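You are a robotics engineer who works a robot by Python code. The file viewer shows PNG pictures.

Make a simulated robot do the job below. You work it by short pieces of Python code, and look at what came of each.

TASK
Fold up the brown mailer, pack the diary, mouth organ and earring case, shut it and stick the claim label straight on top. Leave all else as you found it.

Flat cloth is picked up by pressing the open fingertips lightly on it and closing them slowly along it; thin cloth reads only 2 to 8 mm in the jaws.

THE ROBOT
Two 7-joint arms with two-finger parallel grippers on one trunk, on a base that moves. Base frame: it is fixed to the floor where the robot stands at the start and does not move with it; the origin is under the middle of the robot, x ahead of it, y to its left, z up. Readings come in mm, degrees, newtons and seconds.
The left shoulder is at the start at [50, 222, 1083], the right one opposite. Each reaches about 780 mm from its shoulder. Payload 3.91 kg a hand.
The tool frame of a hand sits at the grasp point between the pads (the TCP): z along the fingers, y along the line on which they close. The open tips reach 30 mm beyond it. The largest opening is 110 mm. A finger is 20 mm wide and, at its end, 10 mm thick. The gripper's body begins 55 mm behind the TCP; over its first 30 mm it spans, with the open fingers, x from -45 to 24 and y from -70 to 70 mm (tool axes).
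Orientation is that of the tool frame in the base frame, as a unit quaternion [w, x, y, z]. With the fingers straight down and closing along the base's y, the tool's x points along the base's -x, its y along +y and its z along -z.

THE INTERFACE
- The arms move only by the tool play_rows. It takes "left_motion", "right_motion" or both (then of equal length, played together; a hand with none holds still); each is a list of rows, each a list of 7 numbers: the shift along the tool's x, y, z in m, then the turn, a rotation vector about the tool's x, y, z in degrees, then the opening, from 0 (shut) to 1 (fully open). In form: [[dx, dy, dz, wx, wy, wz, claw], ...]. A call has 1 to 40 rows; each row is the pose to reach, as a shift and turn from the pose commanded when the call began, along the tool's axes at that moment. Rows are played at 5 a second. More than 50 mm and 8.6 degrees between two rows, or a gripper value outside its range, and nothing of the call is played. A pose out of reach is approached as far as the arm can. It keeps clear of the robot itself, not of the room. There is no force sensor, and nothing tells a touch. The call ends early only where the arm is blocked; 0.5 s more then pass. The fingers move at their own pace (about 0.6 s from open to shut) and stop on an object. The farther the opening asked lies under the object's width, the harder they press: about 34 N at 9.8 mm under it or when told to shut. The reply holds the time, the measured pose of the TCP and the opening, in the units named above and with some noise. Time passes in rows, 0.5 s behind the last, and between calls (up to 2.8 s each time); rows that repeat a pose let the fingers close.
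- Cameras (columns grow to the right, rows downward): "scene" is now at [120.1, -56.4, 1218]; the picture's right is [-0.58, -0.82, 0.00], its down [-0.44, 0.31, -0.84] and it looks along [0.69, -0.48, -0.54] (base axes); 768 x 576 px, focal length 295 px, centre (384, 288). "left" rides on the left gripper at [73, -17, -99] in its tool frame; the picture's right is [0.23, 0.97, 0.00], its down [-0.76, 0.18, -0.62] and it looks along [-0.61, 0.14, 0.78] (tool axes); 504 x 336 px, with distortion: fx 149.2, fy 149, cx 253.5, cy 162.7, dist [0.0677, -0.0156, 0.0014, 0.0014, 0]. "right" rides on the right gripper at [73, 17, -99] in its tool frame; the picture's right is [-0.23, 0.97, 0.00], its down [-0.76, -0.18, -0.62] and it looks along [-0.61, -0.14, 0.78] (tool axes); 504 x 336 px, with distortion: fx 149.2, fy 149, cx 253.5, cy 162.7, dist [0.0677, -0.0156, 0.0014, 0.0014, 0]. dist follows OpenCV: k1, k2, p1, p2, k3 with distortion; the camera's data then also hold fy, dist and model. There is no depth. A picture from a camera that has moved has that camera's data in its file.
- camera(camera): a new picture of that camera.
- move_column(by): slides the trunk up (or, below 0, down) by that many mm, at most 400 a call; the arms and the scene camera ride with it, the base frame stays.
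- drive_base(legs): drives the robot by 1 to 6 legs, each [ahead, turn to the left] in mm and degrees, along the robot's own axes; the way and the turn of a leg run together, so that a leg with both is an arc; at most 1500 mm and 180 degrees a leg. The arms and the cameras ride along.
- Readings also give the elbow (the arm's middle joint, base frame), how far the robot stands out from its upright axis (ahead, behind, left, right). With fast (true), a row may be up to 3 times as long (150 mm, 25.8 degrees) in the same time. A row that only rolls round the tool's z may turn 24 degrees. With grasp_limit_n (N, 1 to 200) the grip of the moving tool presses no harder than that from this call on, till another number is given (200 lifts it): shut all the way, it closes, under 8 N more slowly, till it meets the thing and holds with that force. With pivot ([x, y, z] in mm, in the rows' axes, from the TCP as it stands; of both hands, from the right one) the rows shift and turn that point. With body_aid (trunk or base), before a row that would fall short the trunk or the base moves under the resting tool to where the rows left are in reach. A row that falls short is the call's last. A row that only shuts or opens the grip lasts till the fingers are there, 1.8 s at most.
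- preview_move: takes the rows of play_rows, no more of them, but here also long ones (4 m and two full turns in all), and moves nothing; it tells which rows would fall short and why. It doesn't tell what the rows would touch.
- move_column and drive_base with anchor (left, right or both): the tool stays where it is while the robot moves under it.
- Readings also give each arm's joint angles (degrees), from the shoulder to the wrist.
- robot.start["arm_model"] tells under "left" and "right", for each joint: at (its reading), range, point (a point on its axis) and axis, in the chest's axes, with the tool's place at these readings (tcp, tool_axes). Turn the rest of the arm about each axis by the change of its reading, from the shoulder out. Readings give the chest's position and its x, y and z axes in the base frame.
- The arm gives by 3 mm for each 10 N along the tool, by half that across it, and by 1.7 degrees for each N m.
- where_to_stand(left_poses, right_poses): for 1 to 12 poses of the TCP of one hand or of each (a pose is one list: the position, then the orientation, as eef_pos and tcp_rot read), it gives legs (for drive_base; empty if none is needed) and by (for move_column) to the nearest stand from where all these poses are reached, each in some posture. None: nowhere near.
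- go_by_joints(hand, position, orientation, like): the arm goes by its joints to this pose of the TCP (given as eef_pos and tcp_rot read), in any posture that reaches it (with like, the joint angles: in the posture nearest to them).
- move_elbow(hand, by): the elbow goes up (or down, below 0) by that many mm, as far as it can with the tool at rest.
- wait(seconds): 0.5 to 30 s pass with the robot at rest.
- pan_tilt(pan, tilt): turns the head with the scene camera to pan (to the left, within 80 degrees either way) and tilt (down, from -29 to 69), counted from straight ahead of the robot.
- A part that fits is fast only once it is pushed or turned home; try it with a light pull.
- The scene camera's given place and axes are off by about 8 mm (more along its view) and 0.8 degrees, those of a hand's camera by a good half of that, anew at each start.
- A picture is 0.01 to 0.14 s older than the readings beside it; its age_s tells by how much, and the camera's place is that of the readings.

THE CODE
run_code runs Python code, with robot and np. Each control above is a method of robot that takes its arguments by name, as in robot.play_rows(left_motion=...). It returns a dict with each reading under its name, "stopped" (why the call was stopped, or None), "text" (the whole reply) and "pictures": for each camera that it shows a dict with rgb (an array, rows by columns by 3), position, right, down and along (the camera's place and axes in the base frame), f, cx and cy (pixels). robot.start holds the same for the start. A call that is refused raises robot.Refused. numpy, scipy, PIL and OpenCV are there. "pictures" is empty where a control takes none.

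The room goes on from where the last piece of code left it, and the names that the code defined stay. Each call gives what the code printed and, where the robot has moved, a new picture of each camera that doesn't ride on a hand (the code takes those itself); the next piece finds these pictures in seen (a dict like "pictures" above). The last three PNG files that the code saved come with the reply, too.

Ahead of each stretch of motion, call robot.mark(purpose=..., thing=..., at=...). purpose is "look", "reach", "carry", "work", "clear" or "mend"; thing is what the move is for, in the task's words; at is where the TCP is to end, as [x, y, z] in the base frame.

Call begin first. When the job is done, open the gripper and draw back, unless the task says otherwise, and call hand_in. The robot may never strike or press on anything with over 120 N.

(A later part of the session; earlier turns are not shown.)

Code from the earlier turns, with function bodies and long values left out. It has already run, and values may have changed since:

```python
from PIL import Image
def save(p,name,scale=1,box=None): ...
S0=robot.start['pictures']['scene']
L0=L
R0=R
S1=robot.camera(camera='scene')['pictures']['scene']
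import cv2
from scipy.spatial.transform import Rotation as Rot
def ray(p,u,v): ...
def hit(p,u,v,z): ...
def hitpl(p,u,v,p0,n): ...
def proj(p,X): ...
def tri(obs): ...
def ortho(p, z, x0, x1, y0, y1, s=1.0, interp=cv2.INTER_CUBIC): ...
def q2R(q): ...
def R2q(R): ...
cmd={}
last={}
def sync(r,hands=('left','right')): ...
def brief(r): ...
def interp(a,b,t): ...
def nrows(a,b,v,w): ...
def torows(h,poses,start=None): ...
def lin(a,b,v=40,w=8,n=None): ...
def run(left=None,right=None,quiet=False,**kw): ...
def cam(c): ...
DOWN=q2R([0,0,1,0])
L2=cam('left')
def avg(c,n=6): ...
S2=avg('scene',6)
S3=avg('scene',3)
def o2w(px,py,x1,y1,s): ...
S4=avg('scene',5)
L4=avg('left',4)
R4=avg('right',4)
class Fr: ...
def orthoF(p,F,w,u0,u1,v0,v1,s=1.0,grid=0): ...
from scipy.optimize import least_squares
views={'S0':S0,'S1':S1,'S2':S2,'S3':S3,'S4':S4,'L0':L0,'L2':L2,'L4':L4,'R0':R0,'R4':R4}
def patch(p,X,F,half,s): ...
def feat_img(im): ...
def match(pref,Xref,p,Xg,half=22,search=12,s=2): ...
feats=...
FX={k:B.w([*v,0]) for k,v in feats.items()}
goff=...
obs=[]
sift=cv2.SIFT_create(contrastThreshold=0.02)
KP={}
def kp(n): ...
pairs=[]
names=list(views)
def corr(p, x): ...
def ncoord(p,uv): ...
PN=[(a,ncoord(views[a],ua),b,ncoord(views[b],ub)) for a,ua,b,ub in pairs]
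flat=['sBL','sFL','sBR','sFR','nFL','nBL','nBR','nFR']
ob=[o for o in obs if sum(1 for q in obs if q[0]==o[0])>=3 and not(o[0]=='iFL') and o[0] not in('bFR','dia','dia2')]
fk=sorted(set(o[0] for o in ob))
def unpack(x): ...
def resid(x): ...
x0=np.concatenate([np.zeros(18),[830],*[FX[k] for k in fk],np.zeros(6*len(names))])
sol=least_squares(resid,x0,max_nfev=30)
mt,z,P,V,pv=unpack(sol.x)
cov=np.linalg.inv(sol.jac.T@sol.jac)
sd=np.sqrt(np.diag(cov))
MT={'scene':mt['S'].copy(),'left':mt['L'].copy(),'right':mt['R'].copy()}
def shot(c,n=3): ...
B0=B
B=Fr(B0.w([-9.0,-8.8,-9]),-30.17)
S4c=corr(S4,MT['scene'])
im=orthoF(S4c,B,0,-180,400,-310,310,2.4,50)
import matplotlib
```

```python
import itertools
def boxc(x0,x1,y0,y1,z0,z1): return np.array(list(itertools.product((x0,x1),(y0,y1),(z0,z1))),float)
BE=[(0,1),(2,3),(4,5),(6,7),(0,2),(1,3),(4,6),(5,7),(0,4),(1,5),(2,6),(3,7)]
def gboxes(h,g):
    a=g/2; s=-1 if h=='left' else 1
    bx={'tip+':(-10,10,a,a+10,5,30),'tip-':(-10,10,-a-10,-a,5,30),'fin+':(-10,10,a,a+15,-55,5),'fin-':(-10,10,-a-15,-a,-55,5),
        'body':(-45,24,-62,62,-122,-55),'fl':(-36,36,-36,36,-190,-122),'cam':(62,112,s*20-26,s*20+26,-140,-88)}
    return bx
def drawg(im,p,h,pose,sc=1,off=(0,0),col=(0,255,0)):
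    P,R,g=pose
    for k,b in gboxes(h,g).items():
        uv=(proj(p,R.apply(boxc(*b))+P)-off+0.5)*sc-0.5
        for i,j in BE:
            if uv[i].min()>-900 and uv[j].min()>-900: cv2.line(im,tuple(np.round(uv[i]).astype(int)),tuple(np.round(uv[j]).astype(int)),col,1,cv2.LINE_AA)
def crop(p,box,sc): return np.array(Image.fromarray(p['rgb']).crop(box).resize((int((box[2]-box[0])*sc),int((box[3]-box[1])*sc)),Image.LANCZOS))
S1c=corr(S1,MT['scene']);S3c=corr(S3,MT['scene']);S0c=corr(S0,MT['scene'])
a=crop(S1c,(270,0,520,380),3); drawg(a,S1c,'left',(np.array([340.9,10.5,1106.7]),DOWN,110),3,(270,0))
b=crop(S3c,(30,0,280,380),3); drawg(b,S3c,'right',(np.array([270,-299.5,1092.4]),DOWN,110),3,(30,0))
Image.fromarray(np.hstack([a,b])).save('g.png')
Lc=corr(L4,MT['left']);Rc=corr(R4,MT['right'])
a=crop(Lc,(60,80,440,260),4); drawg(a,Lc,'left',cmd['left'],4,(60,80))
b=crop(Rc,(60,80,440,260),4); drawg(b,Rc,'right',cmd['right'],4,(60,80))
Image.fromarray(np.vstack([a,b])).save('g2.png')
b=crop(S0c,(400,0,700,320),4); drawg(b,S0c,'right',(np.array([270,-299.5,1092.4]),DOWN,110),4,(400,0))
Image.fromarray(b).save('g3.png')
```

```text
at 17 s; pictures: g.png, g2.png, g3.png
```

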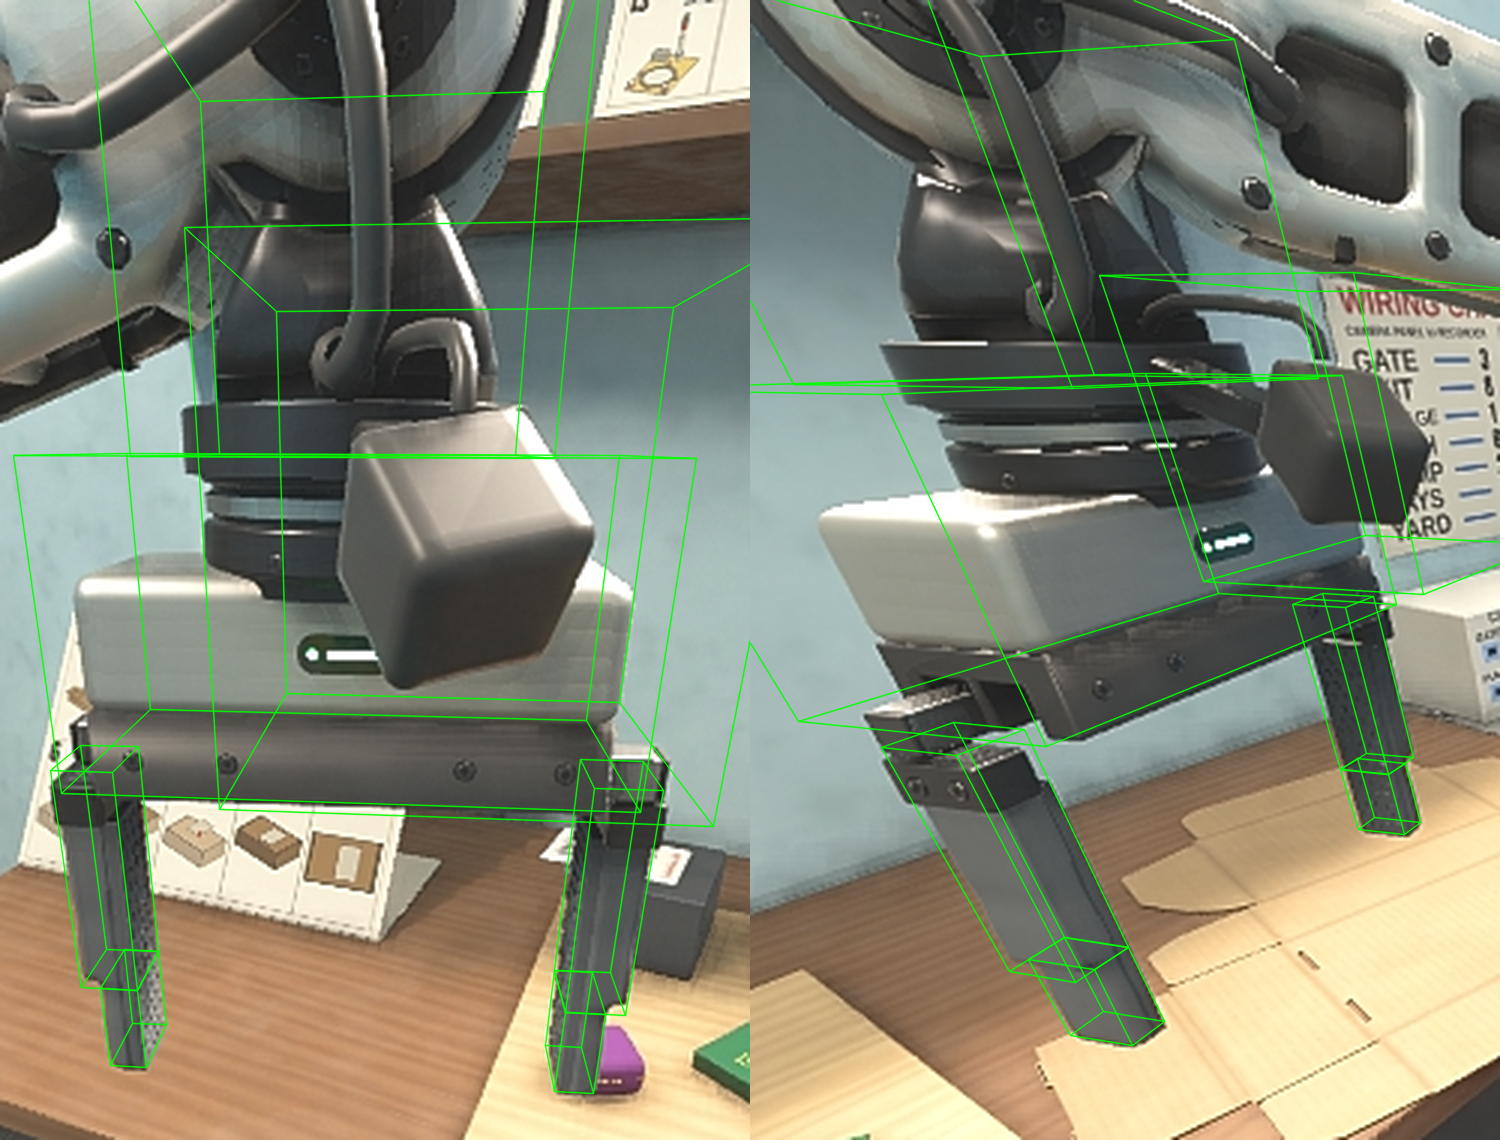

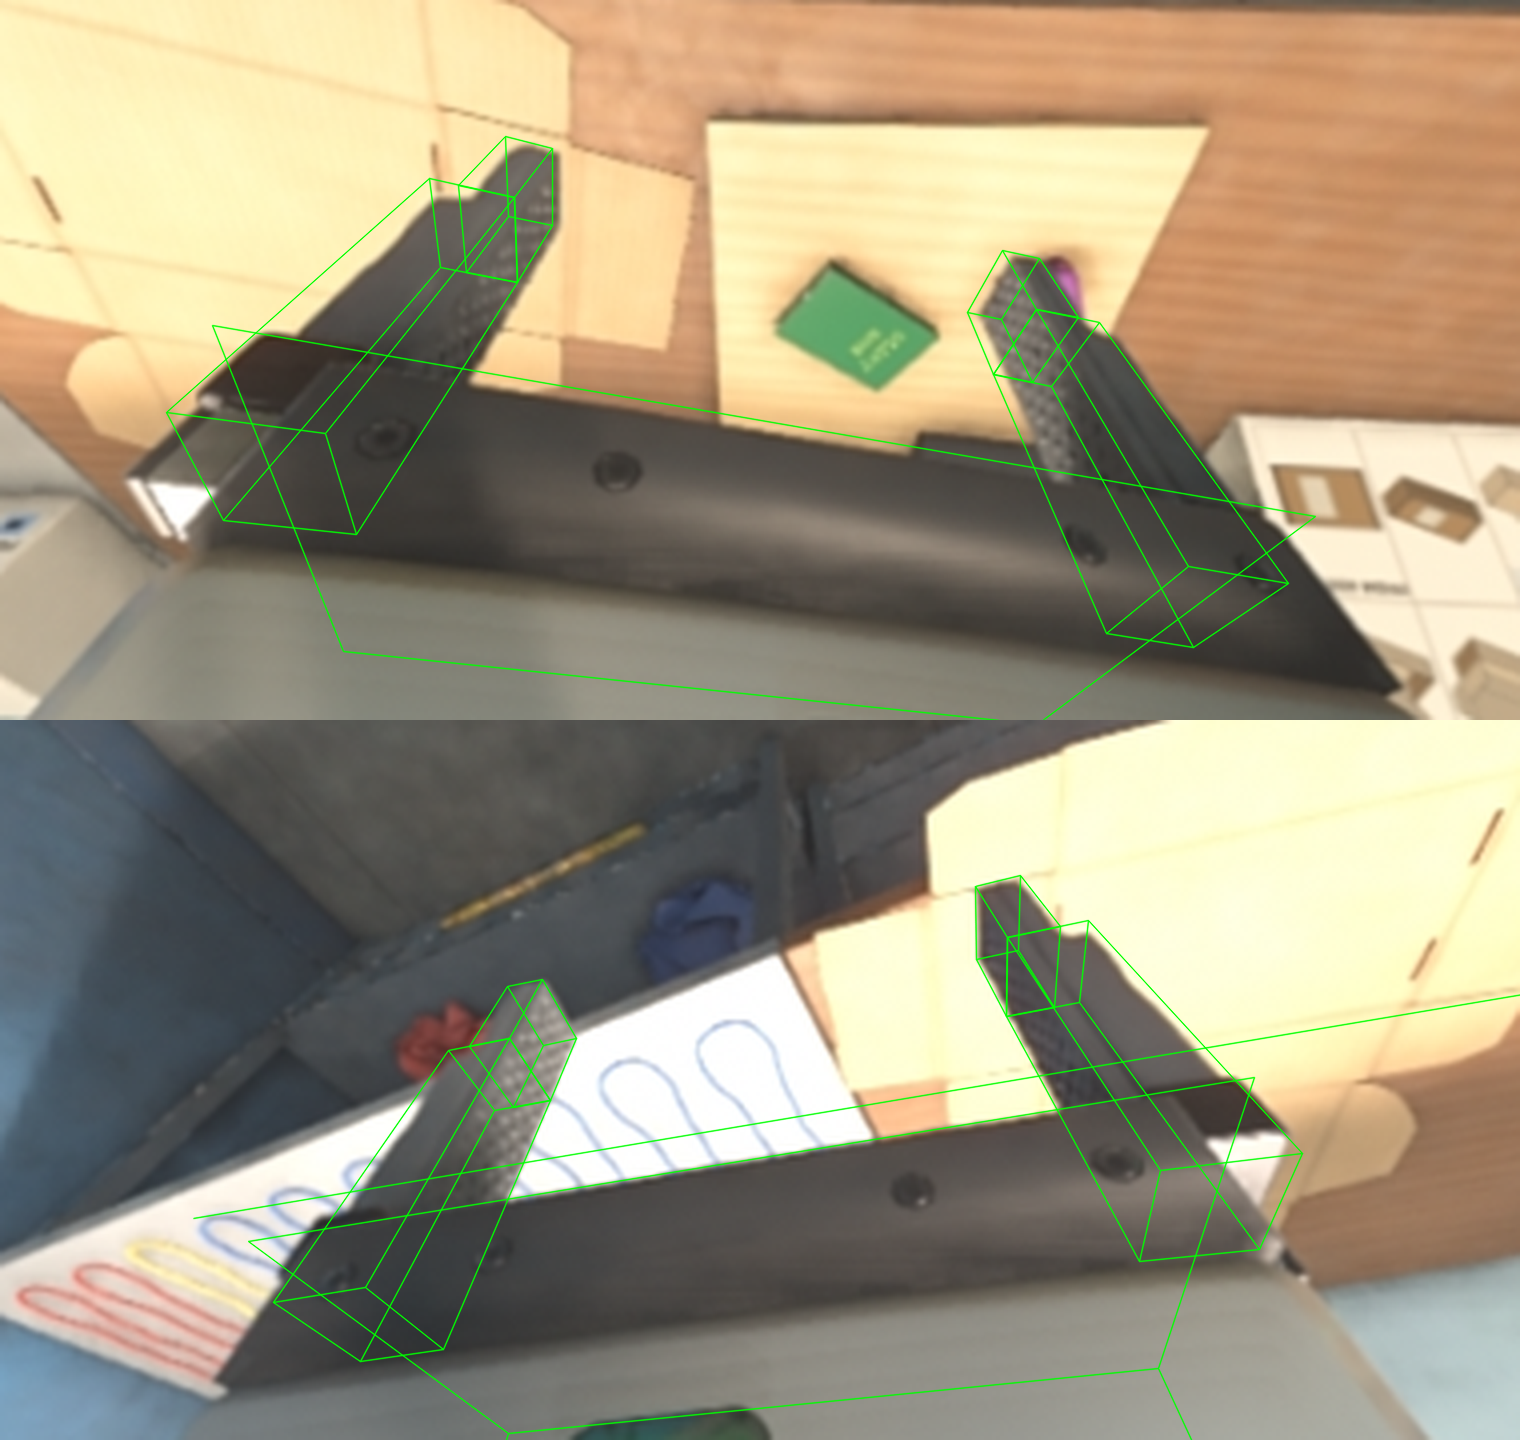

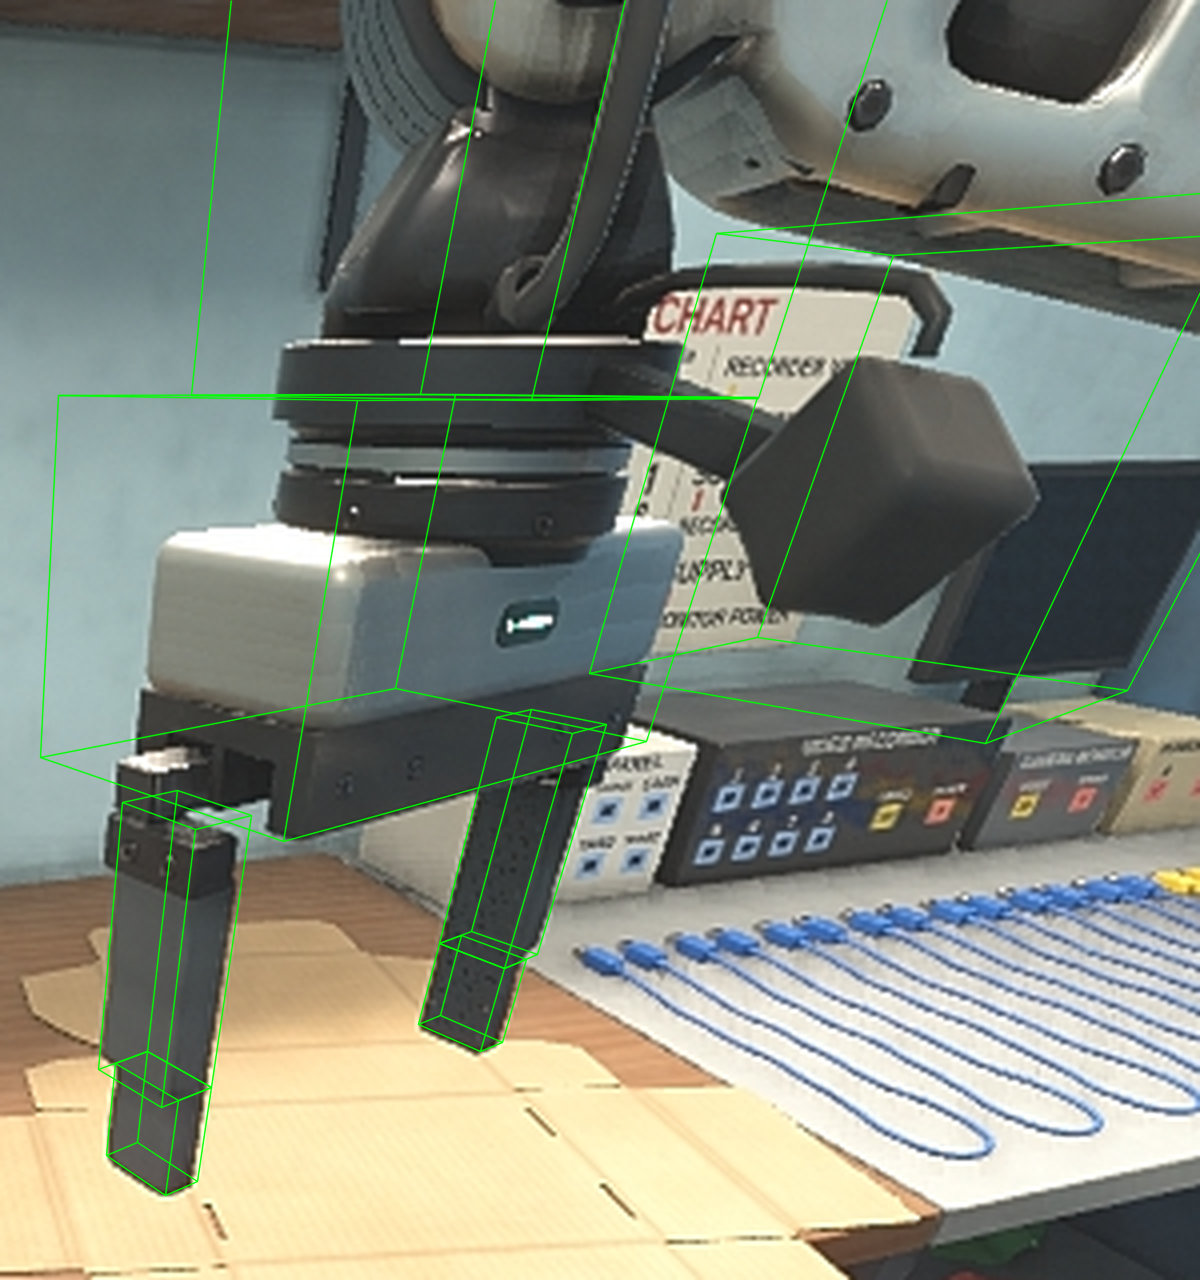

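```python
AM=robot.start['arm_model']
def _rod(a,t):
    K=np.array([[0,-a[2],a[1]],[a[2],0,-a[0]],[-a[1],a[0],0]]); return np.eye(3)+np.sin(t)*K+(1-np.cos(t))*K@K
ARM={h:dict(at=np.array(AM[h]['at']),rng=np.array(AM[h]['range']),pt=np.array(AM[h]['point']),ax=np.array(AM[h]['axis'])/np.linalg.norm(AM[h]['axis'],axis=1)[:,None],tcp=np.array(AM[h]['tcp']),T=Rot.from_matrix(np.array(AM[h]['tool_axes']).T).as_matrix()) for h in AM}
def chest(dz=0):
    return np.array(last['chest position'])+[0,0,dz],Rot.from_euler('z',last['robot x, y, heading'][2],degrees=True).as_matrix()
def fk(h,q,ch=None):
    A=ARM[h]; c,C=ch or chest(); R=C.copy();t=c.copy();pts=[];axs=[]
    for i in range(7):
        pts.append(R@A['pt'][i]+t);axs.append(R@A['ax'][i])
        Ri=_rod(A['ax'][i],np.radians(q[i]-A['at'][i]))
        t=t+R@(A['pt'][i]-Ri@A['pt'][i]);R=R@Ri
    return R@A['tcp']+t,R@A['T'],np.array(pts),np.array(axs)
def ik(h,P,Rt,q0,ch=None,it=40,bias=0.0):
    A=ARM[h];q=np.array(q0,float);lo,hi=A['rng'].T;mid=(lo+hi)/2;half=(hi-lo)/2;Rt=Rt.as_matrix()
    for k in range(it):
        p,R,pts,axs=fk(h,q,ch)
        e=np.concatenate([(P-p)/300,Rot.from_matrix(Rt@R.T).as_rotvec()])
        if np.linalg.norm(e)<1e-3 and k>3: break
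        J=np.vstack([np.cross(axs,p-pts).T/300,axs.T])
        s=(q-mid)/half; W=np.diag(1/(1+30*s**12))
        Ji=W@J.T@np.linalg.inv(J@W@J.T+1e-3*np.eye(6))
        dq=Ji@e+(np.eye(7)-Ji@J)@(-(0.12*s**7+bias*s))*(k<4)
        m=np.abs(dq).max(); dq*=min(1,0.3/m) if m>0 else 1
        q=np.clip(q+np.degrees(dq),lo,hi)
    return q,np.linalg.norm(e[:3])*300,np.degrees(np.linalg.norm(e[3:]))
def track(h,poses,q0=None,ch=None,show=4):
    q=np.array(q0 if q0 is not None else last[h+'_joint angles']); out=[]
    for i,(P,R,g) in enumerate(poses):
        q,ep,er=ik(h,P,R,q,ch); out.append(q)
        if show and(i%show==0 or i==len(poses)-1 or ep>2 or er>1): print(h,i,q.round(0),'err',round(ep,1),round(er,1),'elb',B.l(fk(h,q,ch)[2][3]).round(0))
    return out
def Rzx(z,x):
    z=np.array(z,float);z/=np.linalg.norm(z);x=np.array(x,float);x-=z*(x@z);x/=np.linalg.norm(x)
    return Rot.from_matrix(np.stack([x,np.cross(z,x),z],1))
def Rzy(z,y):
    z=np.array(z,float);z/=np.linalg.norm(z);y=np.array(y,float);y-=z*(y@z);y/=np.linalg.norm(y)
    return Rot.from_matrix(np.stack([np.cross(y,z),y,z],1))
def WP(p,R,g,F=None):
    F=F or B; return (F.w(p),F.R*R,float(g))
def BP(pose,F=None):
    F=F or B; return (F.l(pose[0]),F.R.inv()*pose[1],pose[2])
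sd_=lambda a:np.sin(np.radians(a)); cd_=lambda a:np.cos(np.radians(a))
# blank model, flat coordinates (u,v); hinge: parent, point, axis (positive folds up)
TH=2.0
def mir(poly,s): return [(u,s*v) for u,v in poly]
PAN={'base':(None,None,None,[(-82,-124.5),(80,-124.5),(80,124.5),(-82,124.5)]),
 'F':('base',(-82,0),(0,1),[(-82,-122.5),(-157.5,-122.5),(-157.5,122.5),(-82,122.5)]),
 'K':('base',(80,0),(0,-1),[(80,-122.5),(156.5,-122.5),(156.5,122.5),(80,122.5)]),
 'lid':('K',(156.5,0),(0,-1),[(156.5,-114.5),(314,-114.5),(314,114.5),(156.5,114.5)]),
 'tuck':('lid',(314,0),(0,-1),[(314,-110),(368,-110),(379,-105),(384,-95),(384,95),(379,105),(368,110),(314,110)])}
for s,n in((1,'L'),(-1,'R')):
    PAN['F'+n]=('F',(0,s*122.5),(s,0),mir([(-85.5,122.5),(-85.5,200),(-139,200),(-151.5,175),(-155,122.5)],s))
    PAN['K'+n]=('K',(0,s*122.5),(s,0),mir([(83.5,122.5),(83.5,200),(137,200),(149.5,175),(153,122.5)],s))
    PAN['S'+n]=('base',(0,s*124.5),(s,0),mir([(-83.5,124.5),(-83.5,200.5),(81.5,200.5),(81.5,124.5)],s))
    PAN['P'+n]=('S'+n,(0,s*200.5),(s,0),mir([(-81,200.5),(-81,207),(78,207),(78,200.5)],s))
    PAN['I'+n]=('P'+n,(0,s*207),(s,0),mir([(-80.5,207),(-77.5,280.5),(75,280.5),(77.5,207)],s))
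    PAN['D'+n]=('lid',(0,s*114.5),(s,0),mir([(158,114.5),(161,130),(176,149),(200,167),(228,180.5),(283,180.5),(308,114.5)],s))
ANG={k:0. for k in PAN}
def panT(k,ang):
    par,pt,ax,poly=PAN[k]
    if par is None: return ang.get('T',(Rot.identity(),np.array([0,0,-TH/2])))
    R,t=panT(par,ang); Ri=Rot.from_rotvec(np.array([*ax,0.])*np.radians(ang[k])); p=np.array([*pt,0.])
    return R*Ri, t+R.apply(p-Ri.apply(p))
def panP(k,ang,pts=None):
    R,t=panT(k,ang); pts=np.array(pts if pts is not None else PAN[k][3],float)
    if pts.shape[-1]==2: pts=np.concatenate([pts,np.zeros(pts.shape[:-1]+(1,))],-1)
    return R.apply(pts)+t
def onpan(k,ang,p,R,g):
    Rk,t=panT(k,ang); return WP(Rk.apply(np.array(p,float))+t,Rk*R,g)
def _samp(poly,st=4):
    poly=np.array(poly,float);lo=poly.min(0);hi=poly.max(0);c=poly.astype(np.float32)
    pts=[(u,v) for u in np.arange(lo[0],hi[0],st) for v in np.arange(lo[1],hi[1],st) if cv2.pointPolygonTest(c,(float(u),float(v)),False)>=0]
    for a,b in zip(poly,np.roll(poly,-1,0)):
        n=int(np.linalg.norm(b-a)/2)+1; pts+=[tuple(a+(b-a)*i/n) for i in range(n)]
    return np.array(pts)
SAMP={k:_samp(PAN[k][3]) for k in PAN}
def gboxes(h,g):
    a=g/2; s=-1 if h=='left' else 1
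    return {'tip+':(-10,10,a,a+10,5,30),'tip-':(-10,10,-a-10,-a,5,30),'fin+':(-10,10,a,a+15,-55,5),'fin-':(-10,10,-a-15,-a,-55,5),
        'body':(-24,24,-max(58,a+15),max(58,a+15),-96,-55),'bulge':(-45,-24,-40,40,-96,-55),'fl':(-36,36,-36,36,-140,-96),'wr':(-52,52,-52,52,-240,-140),'cam':(62,106,s*20-21,s*20+21,-130,-86)}
def sdbox(X,b):
    lo=np.array(b[::2]);hi=np.array(b[1::2]);d=np.maximum(lo-X,X-hi)
    return np.linalg.norm(np.maximum(d,0),axis=1)+np.minimum(d.max(1),0)
def gpts(h,pose,st=6):
    out={}
    for k,b in gboxes(h,pose[2]).items():
        c=boxc(*b); out[k]=pose[1].apply(np.vstack([np.linspace(c[i],c[j],int(np.linalg.norm(c[i]-c[j])/st)+2) for i,j in BE]))+pose[0]
    return out
BENCH=Fr(B.w([-131,0,-TH]),B.yaw+11.4)   # origin on the bench's front edge, top surface
def clear(h,pose,ang=None,other=None,skip=(),thr=8):
    res={}
    G=gpts(h,pose)
    for k,X in G.items():
        l=BENCH.l(X); d=sdbox(l,(0,650,-1500,1500,-35,0)).min()
        if d<thr: res[(k,'bench')]=d
        d=sdbox(l,TRAY).min()
        if d<thr: res[(k,'tray')]=d
    if ang is not None:
        for n in PAN:
            if n in skip: continue
            X=pose[1].inv().apply(B.w(panP(n,ang,SAMP[n]))-pose[0])
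            for k,b in gboxes(h,pose[2]).items():
                d=sdbox(X,b).min()-TH/2
                if d<thr: res[(k,n)]=d
    if other is not None:
        oh='left' if h=='right' else 'right'
        for ko,X in gpts(oh,other).items():
            X=pose[1].inv().apply(X-pose[0])
            for k,b in gboxes(h,pose[2]).items():
                d=sdbox(X,b).min()
                if d<thr+12: res[(k,'o_'+ko)]=d
    return res
def clearpath(h,poses,angs=None,others=None,skip=(),thr=6):
    worst={}
    for i,p in enumerate(poses):
        a=angs[i] if isinstance(angs,list) else angs; o=others[min(i,len(others)-1)] if isinstance(others,list) else others
        for k,d in clear(h,p,a,o,skip,thr).items():
            if k not in worst or d<worst[k][0]: worst[k]=(round(float(d),1),i)
    print(h,'clear:',worst)
tr=[BENCH.l(hit(S4c,u,v,829)) for u,v in((190.5,315),(221,163.5))]+[BENCH.l(hit(corr(S2,MT['scene']),291,374.5,829))]
print(tr)
TRAY=(tr[0][0],tr[1][0],tr[0][1],tr[2][1],0,10)
def drawbox(im,p,ang,sc=1,off=(0,0),col=(0,0,255),only=None):
    for k in (only or PAN):
        uv=(proj(p,B.w(panP(k,ang)))-off+0.5)*sc-0.5
        for a,b in zip(uv,np.roll(uv,-1,0)):
            if a.min()>-900 and b.min()>-900: cv2.line(im,tuple(np.round(a).astype(int)),tuple(np.round(b).astype(int)),col,1,cv2.LINE_AA)
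def A(**k): d=dict(ANG); d.update(k); return d
for h in('left','right'): print(fk(h,last[h+'_joint angles'])[0],last[h+'_eef_pos'],BP(cmd[h])[0])
for dz in (0,110):
  for sx in(1,-1):
    al=15
    Rg=Rzx([cd_(al),sd_(al),0],[0,sx,0]); pg=[-139,-170,0]
    pre=WP(np.array(pg)-Rg.apply([0,0,70]),Rg,40)
    path=lin(cmd['right'],pre)+[onpan('FR',A(F=a),pg,Rg,0) for a in list(range(0,136,8))+[120,105,90]]+[onpan('FR',A(F=90,FR=a),pg,Rg,0) for a in range(0,141,10)]
    print('dz',dz,'camera side',sx); track('right',path,ch=chest(dz),show=6)
```

```text
45.  -50.  105.  -90.  106. -172.] err 7.0 41.3 elb [-225. -407.  148.]
right 31 [  53.   38.  -44.   96.  -90.  115. -172.] err 7.6 42.2 elb [-213. -381.  128.]
right 32 [  55.   35.  -46.   86.  -85.  115. -172.] err 14.2 43.6 elb [-200. -366.  132.]
right 33 [  58.   31.  -49.   75.  -81.  115. -172.] err 24.8 45.7 elb [-187. -351.  135.]
right 34 [  55.   35.  -46.   86.  -85.  115. -172.] err 14.2 43.6 elb [-200. -366.  132.]
right 35 [  55.   44.  -49.  104.  -90.  107. -172.] err 7.1 41.4 elb [-223. -404.  145.]
right 36 [  76.   59.  -79.  120.  -90.   80. -172.] err 6.7 37.7 elb [-247. -453.  227.]
right 37 [  76.   59.  -79.  120.  -90.   80. -172.] err 6.7 37.7 elb [-247. -453.  227.]
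right 38 [  70.   55.  -71.  116.  -90.   86. -172.] err 8.4 49.0 elb [-239. -444.  208.]
right 39 [  67.   52.  -66.  113.  -90.   91. -172.] err 10.1 59.8 elb [-230. -432.  195.]
right 40 [  66.   49.  -64.  109.  -90.   95. -172.] err 11.7 70.1 elb [-219. -421.  188.]
right 41 [  66.   45.  -64.  106.  -90.   98. -172.] err 13.3 79.9 elb [-209. -409.  184.]
right 42 [  67.   42.  -64.  103.  -90.  101. -172.] err 14.9 89.4 elb [-198. -396.  183.]
right 43 [  69.   40.  -65.  100.  -90.  103. -172.] err 16.5 98.6 elb [-188. -385.  184.]
right 44 [  70.   37.  -67.   98.  -90.  105. -172.] err 18.1 107.5 elb [-179. -373.  187.]
right 45 [  72.   35.  -69.   97.  -90.  106. -172.] err 19.6 116.0 elb [-171. -363.  191.]
right 46 [  73.   32.  -71.   96.  -90.  107. -172.] err 21.1 124.3 elb [-163. -352.  196.]
right 47 [  75.   31.  -74.   96.  -90.  107. -172.] err 22.5 132.3 elb [-157. -343.  202.]
right 48 [  77.   29.  -76.   96.  -90.  107. -172.] err 23.8 140.1 elb [-152. -335.  208.]
right 49 [  79.   27.  -79.   97.  -90.  107. -172.] err 25.0 147.6 elb [-147. -329.  214.]
right 50 [  80.   26.  -82.   98.  -90.  106. -172.] err 26.1 155.0 elb [-144. -324.  221.]
right 51 [  82.   26.  -84.  100.  -89.  104. -172.] err 27.1 162.2 elb [-142. -321.  228.]
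dz 110 camera side 1
right 0 [  -7.   89.   25.  141.  -77.   96. -123.] err 0.0 0.0 elb [-397. -508.  374.]
right 1 [ -15.   77.   32.  144.  -84.   97. -121.] err 3.0 0.6 elb [-413. -503.  316.]
right 2 [ -24.   68.   38.  144.  -91.   93. -121.] err 18.0 3.6 elb [-441. -491.  275.]
right 3 [ -30.   58.   40.  144.  -98.   89. -124.] err 31.9 6.0 elb [-476. -469.  238.]
right 4 [ -35.   46.   39.  144. -105.   85. -128.] err 42.7 7.6 elb [-514. -434.  203.]
right 5 [ -39.   34.   36.  144. -111.   79. -134.] err 47.4 7.8 elb [-552. -389.  178.]
right 6 [ -43.   24.   33.  144. -115.   71. -141.] err 42.6 6.5 elb [-586. -344.  168.]
right 7 [ -48.   18.   29.  144. -115.   59. -148.] err 26.2 3.7 elb [-613. -314.  175.]
right 12 [ -41.   50.  -31.  117. -116.  -40. -136.] err 0.0 0.0 elb [-534. -432.  212.]
right 18 [ -35.  -12.    8.  131. -147.   46. -126.] err 0.0 0.0 elb [-567. -154.  123.]
right 24 [  15.   40.  -27.  121. -130.   92.  -48.] err 0.1 0.0 elb [-338. -395.  153.]
right 30 [ 67.  33. -87.  64. -70.  97. -54.] err 0.1 0.0 elb [-174. -354.  275.]
right 36 [ 66.  52. -85. 104. -95.  72. -59.] err 0.0 0.0 elb [-232. -430.  294.]
right 42 [  74.   33.  -93.   86.  -89.   85. -118.] err 0.0 0.0 elb [-166. -356.  304.]
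right 48 [  83.   21. -106.   88.  -91.   85. -162.] err 0.0 0.0 elb [-134. -296.  334.]
dz 110 camera side -1
right 0 [ -11.  101.   27.  143.  -77.   91. -128.] err 0.0 0.0 elb [-385. -501.  433.]
right 1 [ -13.  102.   25.  144.  -86.   88. -127.] err 22.9 4.3 elb [-382. -500.  437.]
right 2 [ -15.  102.   23.  144.  -96.   85. -126.] err 51.4 9.3 elb [-378. -500.  437.]
right 3 [ -18.  102.   19.  144. -108.   84. -124.] err 81.5 14.3 elb [-375. -500.  435.]
right 4 [ -22.  103.   13.  144. -123.   84. -121.] err 113.2 19.1 elb [-370. -499.  434.]
right 5 [ -27.  110.    7.  144. -141.   83. -114.] err 144.6 23.0 elb [-350. -489.  457.]
right 6 [ -41.  130.    6.  144. -157.   83.  -94.] err 157.7 24.3 elb [-273. -435.  508.]
right 7 [ -61.  147.   10.  144. -164.   96.  -77.] err 125.1 22.1 elb [-187. -368.  480.]
right 8 [ -66.  147.    9.  144. -164.  109.  -72.] err 138.1 30.8 elb [-178. -369.  458.]
right 9 [ -66.  147.    6.  144. -164.  115.  -66.] err 164.0 37.8 elb [-178. -369.  458.]
right 10 [ -66.  147.    4.  144. -164.  115.  -61.] err 178.8 42.1 elb [-179. -370.  458.]
right 11 [ -66.  147.    4.  144. -164.  115.  -55.] err 192.8 48.1 elb [-179. -370.  458.]
right 12 [ -66.  147.    3.  144. -164.  115.  -50.] err 206.2 55.2 elb [-179. -370.  458.]
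right 13 [ -66.  147.    4.  144. -164.  115.  -45.] err 219.4 63.2 elb [-179. -370.  458.]
right 14 [ -66.  147.    3.  141. -164.  115.  -40.] err 244.7 72.2 elb [-179. -370.  458.]
right 15 [ -66.  147.    2.  137. -164.  115.  -34.] err 279.0 80.9 elb [-179. -371.  458.]
right 16 [ -66.  147.    1.  131. -164.  115.  -28.] err 316.3 89.0 elb [-179. -371.  457.]
right 17 [ -66.  147.    3.  127. -164.  115.  -40.] err 325.1 81.5 elb [-179. -370.  458.]
right 18 [ -66.  147.    3.  132. -164.  115.  -48.] err 298.5 78.4 elb [-179. -370.  458.]
right 19 [ -66.  147.    3.  138. -164.  115.  -58.] err 273.7 73.6 elb [-179. -370.  458.]
right 20 [ -66.  147.    4.  143. -164.  115.  -71.] err 251.7 67.1 elb [-179. -370.  458.]
right 21 [ -66.  147.    5.  144. -164.  115.  -84.] err 242.1 62.9 elb [-179. -370.  458.]
right 22 [ -66.  147.   11.  143. -164.   82. -107.] err 129.3 40.8 elb [-178. -368.  459.]
right 23 [ -66.  135.   23.  138. -164.   58. -133.] err 62.5 20.4 elb [-210. -414.  445.]
right 24 [ -66.  131.   27.  135. -164.   46. -144.] err 56.7 7.8 elb [-223. -428.  440.]
right 25 [ -66.  138.   23.  131. -164.   35. -142.] err 18.3 1.8 elb [-200. -401.  450.]
right 27 [ -61.  147.   18.  121. -117.   15. -172.] err 5.0 3.4 elb [-185. -366.  481.]
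right 28 [ -58.  147.    7.  115. -164.   -7. -113.] err 36.1 20.1 elb [-192. -369.  490.]
right 29 [ -60.  147.    6.  107. -164.  -21. -105.] err 45.2 27.1 elb [-189. -369.  483.]
right 30 [ -63.  147.    6.   98. -164.  -34.  -99.] err 54.6 31.5 elb [-183. -369.  471.]
right 31 [ -66.  147.    7.   89. -164.  -47.  -96.] err 67.6 33.9 elb [-178. -369.  458.]
right 32 [ -66.  147.    8.   80. -164.  -59.  -94.] err 97.1 35.0 elb [-178. -369.  458.]
right 33 [ -66.  147.    9.   72. -164.  -70.  -93.] err 133.3 36.6 elb [-178. -369.  458.]
right 34 [ -66.  147.    8.   80. -164.  -59.  -94.] err 97.1 35.0 elb [-178. -369.  458.]
right 35 [ -63.  147.    6.   97. -164.  -36.  -99.] err 55.9 31.9 elb [-183. -369.  469.]
right 36 [ -58.  147.    7.  113. -164.  -11. -111.] err 38.6 22.1 elb [-192. -369.  489.]
right 37 [ -58.  147.    7.  113. -164.  -11. -111.] err 38.6 22.1 elb [-192. -369.  489.]
right 38 [ -59.  147.    7.  109. -164.  -16. -118.] err 44.7 25.4 elb [-190. -369.  486.]
right 39 [ -60.  147.    6.  106. -164.  -21. -124.] err 52.0 28.8 elb [-188. -369.  482.]
right 40 [ -61.  147.    6.  102. -164.  -25. -131.] err 60.5 32.4 elb [-187. -369.  478.]
right 41 [ -62.  147.    7.   99. -164.  -29. -138.] err 69.8 36.1 elb [-185. -369.  474.]
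right 42 [ -63.  147.    7.   96. -164.  -33. -144.] err 79.8 39.9 elb [-183. -369.  471.]
right 43 [ -64.  147.    7.   94. -164.  -35. -151.] err 90.1 43.7 elb [-182. -369.  468.]
right 44 [ -64.  147.    7.   92. -164.  -37. -158.] err 100.2 47.6 elb [-181. -369.  465.]
right 45 [ -65.  147.    7.   91. -164.  -38. -164.] err 109.9 51.4 elb [-181. -369.  464.]
right 46 [ -65.  147.    7.   91. -164.  -39. -171.] err 118.6 55.3 elb [-180. -369.  464.]
right 47 [ -65.  147.    8.   88. -164.  -43. -172.] err 123.6 63.6 elb [-179. -369.  461.]
right 48 [ -66.  147.   10.   84. -164.  -48. -172.] err 129.5 72.4 elb [-178. -368.  458.]
right 49 [ -66.  147.   13.   79. -164.  -56. -172.] err 142.1 80.5 elb [-177. -367.  459.]
right 50 [ -66.  147.   17.   74. -164.  -65. -172.] err 164.5 87.9 elb [-177. -366.  459.]
right 51 [ -66.  147.   21.   68. -164.  -75. -172.] err 196.2 94.3 elb [-176. -365.  460.]
at 17 s; pictures: none, as the robot has not moved
```

```python
def tsum(h,poses,q0=None,ch=None,name=''):
    q=np.array(q0 if q0 is not None else last[h+'_joint angles']); Q=[];E=[]
    for P,R,g in poses:
        q,ep,er=ik(h,P,R,q,ch); Q.append(q);E.append(max(ep,er*3))
    Q=np.array(Q);E=np.array(E);bad=np.where(E>2)[0]
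    print(name,h,'n',len(poses),'bad',(bad.tolist()[:1]+bad.tolist()[-1:],round(E.max())) if len(bad) else None,'min',Q.min(0).round().astype(int).tolist(),'max',Q.max(0).round().astype(int).tolist(),'end',Q[-1].round().astype(int).tolist())
    return Q
def shifted(p,dz): return (p[0]+[0,0,dz],p[1],p[2])
def smooth(keys,v=40,w=8,rad=35):
    # polyline through keys with rounded corners, resampled at even pace
    dense=[keys[0]]
    def d(a,b): return max(np.linalg.norm(b[0]-a[0])/v,np.degrees((a[1].inv()*b[1]).magnitude())/w,1e-6)
    cur=keys[0]
    for i in range(1,len(keys)):
        if i<len(keys)-1:
            la=d(keys[i-1],keys[i]);lb=d(keys[i],keys[i+1]);rr=(rad[i-1] if isinstance(rad,(list,tuple)) else rad)/v
            a=interp(keys[i],keys[i-1],min(0.5,rr/la));b=interp(keys[i],keys[i+1],min(0.5,rr/lb))
            dense+=lin(cur,a,n=12)
            for t in np.linspace(0,1,11)[1:]: dense.append(interp(interp(a,keys[i],t),interp(keys[i],b,t),t))
            cur=b
        else: dense+=lin(cur,keys[i],n=12)
    s=np.concatenate([[0],np.cumsum([d(a,b) for a,b in zip(dense,dense[1:])])])
    n=max(1,int(np.ceil(s[-1]-1e-3)));out=[]
    for t in np.linspace(0,s[-1],n+1)[1:]:
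        j=min(np.searchsorted(s,t),len(s)-1); out.append(interp(dense[j-1],dense[j],float(np.clip((t-s[j-1])/(s[j]-s[j-1]),0,1))))
    return out
def retime(start,poses,n):
    P=[start]+list(poses); out=[]
    for t in np.linspace(0,len(poses),n+1)[1:]:
        j=min(int(np.floor(t)),len(poses)-1); out.append(interp(P[j],P[j+1],t-j))
    return out
for dz in (60,110,150):
  for al in (20,35):
    Rg=Rzx([cd_(al),sd_(al),0],[0,1,0]); pg=[-137,-172,0]
    pre=WP(np.array(pg)-Rg.apply([0,0,65]),Rg,40)
    c=shifted(cmd['right'],dz)
    via=WP([-185,-270,70],B.R.inv()*interp(c,pre,0.55)[1],70)
    path=smooth([c,via,pre])+[onpan('FR',A(F=a),pg,Rg,0) for a in list(range(0,136,8))+[120,105,90]]+[onpan('FR',A(F=90,FR=a),pg,Rg,0) for a in range(0,141,10)]
    tsum('right',path,ch=chest(dz),name=f'{dz} {al}')
```

```text
60 20 right n 49 bad ([3, 15], 66) min [-53, -23, -104, 71, -152, 21, -172] max [87, 104, 46, 144, -56, 102, -38] end [87, 19, -103, 87, -86, 95, -162]
60 35 right n 48 bad ([10, 14], 48) min [-42, -23, -112, 64, -128, 45, -172] max [89, 103, 46, 143, -56, 104, -49] end [88, 8, -111, 72, -77, 104, -167]
110 20 right n 49 bad ([3, 15], 84) min [-54, -23, -106, 65, -153, 19, -172] max [82, 103, 44, 144, -57, 102, -41] end [82, 17, -106, 83, -90, 90, -163]
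110 35 right n 49 bad ([9, 15], 75) min [-46, -23, -110, 59, -128, 41, -172] max [81, 104, 49, 142, -57, 102, -54] end [81, 7, -110, 67, -83, 102, -169]
150 20 right n 50 bad ([3, 17], 101) min [-54, -23, -109, 58, -152, 17, -172] max [79, 104, 44, 144, -57, 101, -44] end [79, 15, -109, 78, -91, 86, -165]
150 35 right n 50 bad ([9, 17], 96) min [-49, -23, -110, 52, -129, 39, -172] max [76, 105, 52, 142, -56, 101, -60] end [76, 5, -110, 61, -87, 99, -171]
at 17 s; pictures: none, as the robot has not moved
```

```python
def _ang(ax,a,b):
    a=a-ax*(a@ax);b=b-ax*(b@ax); return np.arctan2(ax@np.cross(a,b),a@b)
def _two(a1,a2,p,q):
    # R(a1,t1)R(a2,t2)p=q
    c=a1@a2; al=(c*(a2@p)-a1@q)/(c*c-1); be=(c*(a1@q)-a2@p)/(c*c-1); n=np.cross(a1,a2)
    g2=(p@p-al*al-be*be-2*al*be*c)/(n@n)
    if g2<0: return []
    return [(_ang(a1,z,q),_ang(a2,p,z)) for z in (al*a1+be*a2+s*np.sqrt(g2)*n for s in(1,-1))]
def _three(a1,a2,a3,M):
    out=[]
    for t1,t2 in _two(a1,a2,a3,M@a3):
        M3=(_rod(a1,t1)@_rod(a2,t2)).T@M; v=np.cross(a3,a2); out.append((t1,t2,_ang(a3,v,M3@v)))
    return out
def wrapq(q,rng):
    mid=rng.mean(1); return (q-mid+180)%360-180+mid
def aik(h,P,Rt,psi,ch=None):
    A_=ARM[h];c,C=ch or chest();ax=A_['ax'];pt=A_['pt'];S=pt[1];E=pt[3];W0=pt[5]
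    Rl=C.T@Rt.as_matrix()@A_['T'].T; W=C.T@(P-c)+Rl@(W0-A_['tcp']); D=np.linalg.norm(W-S)
    qs=np.linspace(2,144,72); 
    if 'tab' not in A_: A_['tab']=np.array([np.linalg.norm(E+_rod(ax[3],np.radians(x-A_['at'][3]))@(W0-E)-S) for x in qs])
    if not(A_['tab'][-1]<=D<=A_['tab'].max()): return []
    q4=np.interp(-D,-A_['tab'],qs); R4=_rod(ax[3],np.radians(q4-A_['at'][3])); W1=E+R4@(W0-E)
    def fr(n,e): n=n/np.linalg.norm(n); e=e-n*(e@n); e=e/np.linalg.norm(e); return np.stack([n,e,np.cross(n,e)],1)
    n=(W-S)/D; sg=1 if h=='left' else -1
    e0=np.array([-0.5,0,-1.]); e=_rod(n,sg*np.radians(psi))@e0
    M=fr(n,e)@fr(W1-S,E-S).T; out=[]
    for t in _three(ax[0],ax[1],ax[2],M):
        for w in _three(ax[4],ax[5],ax[6],(M@R4).T@Rl):
            q=wrapq(A_['at']+np.degrees([*t,np.radians(q4-A_['at'][3]),*w]),A_['rng'])
            m=np.minimum(q-A_['rng'][:,0],A_['rng'][:,1]-q).min()
            if m>=0: out.append((m,q))
    return out
PS=np.arange(0,141,10)
def land(h,pose,ch=None,name=''):
    s=''
    for br in(1,-1):
        sol=[(psi,m,q) for psi in PS for m,q in aik(h,pose[0],pose[1],psi,ch) if q[5]*br>=0 and q[1]<125 and abs(q[2])<135]
        if sol:
            b=max(sol,key=lambda t:min(t[1],30)-abs(t[0]-60)*0.05); s+=f" | br{br} psi {sol[0][0]}-{sol[-1][0]} best {b[0]} m{b[1]:.0f} {b[2].round().astype(int).tolist()}"
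    print(name,h,s or 'NONE')
land('right',cmd['right'],name='now');land('left',cmd['left'],name='now')
for dz in(0,120):
  for sx in (1,-1):
    Rg=Rzx([cd_(25),sd_(25),0],[0,sx,0])
    for a in(0,45,90,135): land('right',onpan('FR',A(F=a),[-137,-172,0],Rg,0),chest(dz),f'dz{dz} cam{sx} F{a}')
```

```text
now right  | br1 psi 60-90 best 90 m19 [11, 123, 18, 125, -46, 93, -141] | br-1 psi 60-90 best 90 m19 [11, 123, 18, 125, 134, -93, 39]
now left  | br1 psi 70-90 best 90 m20 [2, 121, 27, 122, -49, 95, -140] | br-1 psi 70-90 best 90 m20 [2, 121, 27, 122, 131, -95, 40]
dz0 cam1 F0 right  | br1 psi 20-110 best 60 m15 [-35, 50, -21, 129, 75, 24, 41] | br-1 psi 0-110 best 60 m15 [-35, 50, -21, 129, -105, -24, -139]
dz0 cam1 F45 right NONE
dz0 cam1 F90 right  | br1 psi 40-110 best 70 m27 [54, 60, -54, 117, -88, 81, -39] | br-1 psi 40-110 best 70 m27 [54, 60, -54, 117, 92, -81, 141]
dz0 cam1 F135 right  | br1 psi 70-120 best 110 m21 [92, 36, -117, 68, -35, 94, -57] | br-1 psi 70-120 best 110 m19 [92, 36, -117, 68, 145, -94, 123]
dz0 cam-1 F0 right  | br1 psi 0-110 best 60 m15 [-35, 50, -21, 129, 75, 24, -139] | br-1 psi 20-110 best 60 m15 [-35, 50, -21, 129, -105, -24, 41]
dz0 cam-1 F45 right NONE
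dz0 cam-1 F90 right  | br1 psi 40-110 best 70 m27 [54, 60, -54, 117, -88, 81, 141] | br-1 psi 40-110 best 70 m27 [54, 60, -54, 117, 92, -81, -39]
dz0 cam-1 F135 right  | br1 psi 70-120 best 110 m21 [92, 36, -117, 68, -35, 94, 123] | br-1 psi 70-120 best 110 m19 [92, 36, -117, 68, 145, -94, -57]
dz120 cam1 F0 right  | br1 psi 0-120 best 60 m43 [-23, 43, -36, 101, 49, 36, 65] | br-1 psi 0-120 best 60 m33 [-23, 43, -36, 101, -131, -36, -115]
dz120 cam1 F45 right  | br1 psi 0-110 best 40 m15 [-25, 36, -9, 129, -148, 44, -74] | br-1 psi 0-110 best 60 m15 [-18, 53, -23, 129, 21, -36, 131]
dz120 cam1 F90 right  | br1 psi 10-110 best 60 m35 [27, 50, -40, 109, -107, 79, -50] | br-1 psi 10-110 best 60 m35 [27, 50, -40, 109, 73, -79, 130]
dz120 cam1 F135 right  | br1 psi 50-130 best 110 m24 [75, 28, -113, 51, -41, 91, -67] | br-1 psi 50-130 best 110 m24 [75, 28, -113, 51, 139, -91, 113]
dz120 cam-1 F0 right  | br1 psi 0-120 best 60 m43 [-23, 43, -36, 101, 49, 36, -115] | br-1 psi 0-120 best 60 m33 [-23, 43, -36, 101, -131, -36, 65]
dz120 cam-1 F45 right  | br1 psi 0-110 best 40 m15 [-25, 36, -9, 129, -148, 45, 106] | br-1 psi 0-110 best 60 m15 [-18, 53, -23, 129, 21, -36, -49]
dz120 cam-1 F90 right  | br1 psi 10-110 best 60 m35 [27, 50, -40, 109, -107, 79, 130] | br-1 psi 10-110 best 60 m35 [27, 50, -40, 109, 73, -79, -50]
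dz120 cam-1 F135 right  | br1 psi 50-130 best 110 m24 [75, 28, -113, 51, -41, 91, 113] | br-1 psi 50-130 best 110 m24 [75, 28, -113, 51, 139, -91, -67]
at 17 s; pictures: none, as the robot has not moved
```

```python
def tipat(pt,R,g,F=None):
    # tool pose whose fingertip centre is over pt and whose lowest tip corner is at pt's height
    c=R.apply(boxc(-10,10,-g/2-10,g/2+10,30,30)); t=R.apply([0,0,30.])
    return WP(np.array([pt[0]-t[0],pt[1]-t[1],pt[2]-c[:,2].min()]),R,g,F)
RLp=Rzx([0.15,-0.42,-0.9],[1,-0.3,0])
al=14; VG=-82
RgF=Rzx([cd_(al),sd_(al),0],[0,1,0])
def fscoop(th,tilt,s,g,back=0):
    # wall at th; tool as if pinching a wall at 'tilt'; the wall's edge lies on the outer pad, s from its tip
    Rk,_=panT('F',A(F=tilt)); R=Rk*RgF
    e=panP('F',A(F=th),[(-157.5,VG,-TH/2)])[0]; n=Rk.apply([0,0,1.])
    return WP(e+R.apply([0,0,s-30.])+n*g/2+[-back,0,0],R,g)
def fpinch(th,g=0,s=46): 
    return onpan('F',A(F=th),np.array([-157.5,VG,0])+RgF.apply([0,0,s-30.]),RgF,g)
dz=100
preR=fscoop(0,48,20,52,back=28)
cR=shifted(cmd['right'],dz); cL=shifted(cmd['left'],dz)
pr=smooth([cR,WP([-185,-170,120],B.R.inv()*interp(cR,preR,0.7)[1],70),preR])
holdL=tipat([28,88,-3],RLp,0)
midR=B.R*Rzx([0.08,-0.2,-1],[-0.25,-1,0])
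pl=smooth([cL,(B.w([-40,200,200]),midR,50.),tipat([28,88,45],RLp,0),tipat([28,88,8],RLp,0)])
ths=[0,0,8,16,24,32,40,48,56]
sc=[fscoop(0,48,20,52,14),fscoop(0,48,20,52)]+[fscoop(t,48+t/7,20+26*(t/56)**2,52-42*t/56) for t in ths[2:]]
th2=list(range(56,136,8))
pf=[fpinch(t) for t in th2]
tsum('right',pr+sc+pf,ch=chest(dz));tsum('left',pl+[holdL],ch=chest(dz))
clearpath('right',pr+sc+pf,[A()]*len(pr)+[A(F=t) for t in ths+th2],holdL)
clearpath('left',pl,A(),pr)
print(len(pl),len(pr))
```

```text
right n 31 bad ([3, 30], 190) min [-66, 94, 10, 76, -164, 34, -125] max [1, 147, 43, 144, -24, 95, 71] end [-66, 147, 41, 76, -24, 69, -62]
 left n 23 bad None min [74, 36, -112, 88, -94, 47, -120] max [142, 71, -98, 122, -59, 106, 37] end [74, 36, -98, 88, -94, 47, 36]
right clear: {('tip-', 'F'): (-1.0, 29), ('fin-', 'F'): (-1.0, 30), ('tip+', 'F'): (-1.0, 30), ('fin+', 'F'): (-1.0, 30)}
left clear: {}
22 12
at 17 s; pictures: none, as the robot has not moved
```

```python
def thin(poses,n=40):
    if len(poses)<=n: return poses
    return [poses[int(round(i))] for i in np.linspace(0,len(poses)-1,n)]
def prev(left=None,right=None,dz=0):
    n=max(len(left or []),len(right or [])); a={}
    for h,P in(('left',left),('right',right)):
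        if P: a[h+'_motion']=torows(h,[shifted(p,-dz) for p in thin(list(P)+[P[-1]]*(n-len(P)))])
    try: t=robot.preview_move(**a)['text']
    except robot.Refused as e: t='REFUSED '+str(e)
    print('preview:',t[:900])
for dz in(100,140):
    cR=shifted(cmd['right'],dz)
    pr=smooth([cR,WP([-170,-190,130],B.R.inv()*interp(cR,preR,0.6)[1],70),preR])
    prev(right=pr+sc+pf,dz=dz)
    for i in (3,6,9,len(pr)-1,len(pr)+5,len(pr)+10,-1): land('right',(pr+sc+pf)[i],chest(dz),str(i))
```

```text
preview: right hand would fall short: row 5, 6, 7, 8, 9, 10, 11, 12, 13, 14, 15, 16, 17, 18, 19, 20, 21, 22, 23, 24, 25, 26, 27, 28, 29, 30, 31 (row 5: joint 4 at its end (1 is at the shoulder); short by 35.0 mm and 8.0 degrees; another posture of the arm reaches the last pose; with body_aid the robot looks for a place from which the rows are in reach)
3 right NONE
6 right NONE
9 right NONE
11 right  | br-1 psi 0-110 best 60 m7 [7, 44, -65, 137, -13, -72, 163]
17 right  | br-1 psi 0-120 best 60 m7 [15, 42, -59, 137, 5, -78, 157]
22 right  | br1 psi 40-120 best 80 m14 [47, 45, -79, 130, -149, 75, -10] | br-1 psi 0-120 best 60 m14 [25, 38, -55, 130, 26, -84, 154]
-1 right  | br1 psi 60-130 best 110 m29 [81, 20, -110, 62, -51, 86, -51] | br-1 psi 60-130 best 110 m29 [81, 20, -110, 62, 129, -86, 129]
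preview: right hand would fall short: row 5, 6, 7, 8, 9, 10, 11, 12, 13, 14, 15, 16, 17, 18, 19, 20, 21, 22, 23, 24, 25, 26, 27, 28, 29, 30, 31, 32 (row 5: joint 4 at its end (1 is at the shoulder); short by 31.0 mm and 6.0 degrees; another posture of the arm reaches the last pose; with body_aid the robot looks for a place from which the rows are in reach)
3 right  | br1 psi 50-110 best 60 m0 [28, 75, -9, 144, -84, 98, -96] | br-1 psi 50-110 best 60 m0 [28, 75, -9, 144, 96, -98, 84]
6 right NONE
9 right  | br1 psi 10-80 best 60 m1 [-7, 54, -34, 143, -160, 67, -56] | br-1 psi 0-100 best 60 m1 [-7, 54, -34, 143, 20, -67, 124]
12 right  | br1 psi 50-80 best 60 m1 [4, 44, -66, 130, 163, 65, -15] | br-1 psi 0-110 best 50 m14 [-6, 39, -54, 130, -16, -62, 155]
18 right  | br-1 psi 0-120 best 60 m13 [12, 42, -61, 131, 0, -70, 158]
23 right  | br1 psi 50-120 best 90 m10 [55, 45, -95, 125, -154, 66, -1] | br-1 psi 0-120 best 60 m19 [21, 38, -57, 125, 22, -77, 153]
-1 right  | br1 psi 50-130 best 110 m31 [76, 17, -110, 56, -53, 84, -55] | br-1 psi 50-130 best 110 m31 [76, 17, -110, 56, 127, -84, 125]
at 17 s; pictures: scene
```

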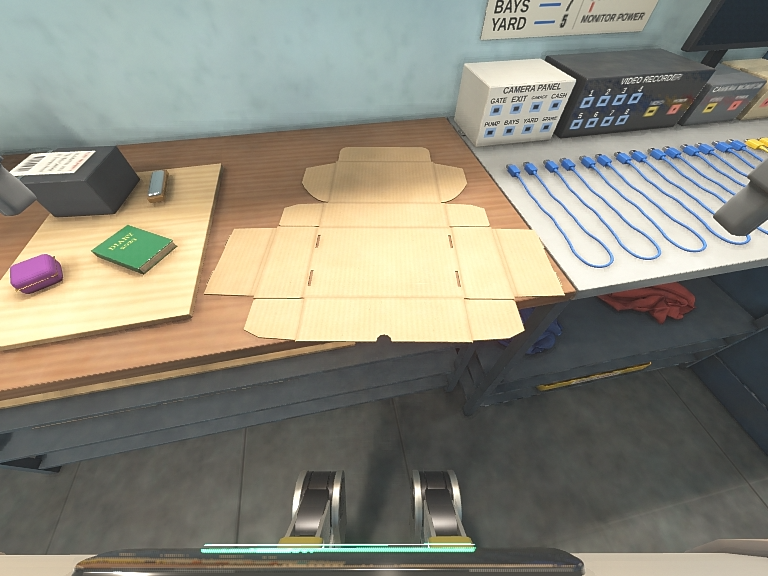

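```python
def marg(h,pose,ch=None,psis=(40,60,80,100)):
    sol=[(m,psi,q) for psi in psis for m,q in aik(h,pose[0],pose[1],psi,ch) if q[5]>=0 and q[1]<125 and abs(q[2])<135]
    return max(sol,key=lambda t:t[0]) if sol else (-1,0,None)
VG=-98
for dz in(60,110,150):
  for tilt in(50,60,68):
    s=''
    for al in(15,25,35,45):
        RgF=Rzx([cd_(al),sd_(al),0],[0,1,0])
        s+=f" al{al}:"+str([round(marg('right',p,chest(dz))[0]) for p in (fscoop(0,tilt,18,70,20),fscoop(30,tilt+3,25,40),fpinch(tilt+8),fpinch(100),fpinch(135))])
    print(dz,tilt,s)
```

```text
60 50  al15:[-1, 0, 6, 40, 16] al25:[0, 1, 6, 39, 23] al35:[4, 4, 9, 39, 30] al45:[9, 9, 13, 40, 37]
60 60  al15:[2, 4, 11, 40, 16] al25:[3, 5, 12, 39, 23] al35:[6, 7, 13, 39, 30] al45:[12, 12, 17, 40, 37]
60 68  al15:[6, 8, 17, 40, 16] al25:[7, 8, 17, 39, 23] al35:[9, 11, 19, 39, 30] al45:[14, 15, 21, 40, 37]
110 50  al15:[-1, -1, 3, 44, 18] al25:[-1, 4, 10, 43, 24] al35:[13, 12, 15, 44, 30] al45:[18, 17, 20, 45, 36]
110 60  al15:[-1, 9, 16, 44, 18] al25:[8, 11, 17, 43, 24] al35:[14, 14, 19, 44, 30] al45:[20, 19, 23, 45, 36]
110 68  al15:[11, 13, 21, 44, 18] al25:[13, 14, 22, 43, 24] al35:[17, 17, 24, 44, 30] al45:[22, 21, 27, 45, 36]
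150 50  al15:[-1, -1, -1, 45, 18] al25:[1, 2, 8, 47, 24] al35:[20, 19, 22, 48, 29] al45:[26, 24, 26, 50, 35]
150 60  al15:[-1, 3, 17, 45, 18] al25:[6, 12, 22, 47, 24] al35:[21, 20, 25, 48, 29] al45:[27, 25, 29, 50, 35]
150 68  al15:[6, 17, 26, 45, 18] al25:[14, 20, 27, 47, 24] al35:[24, 23, 29, 48, 29] al45:[29, 28, 33, 50, 35]
at 17 s; pictures: none, as the robot has not moved
```

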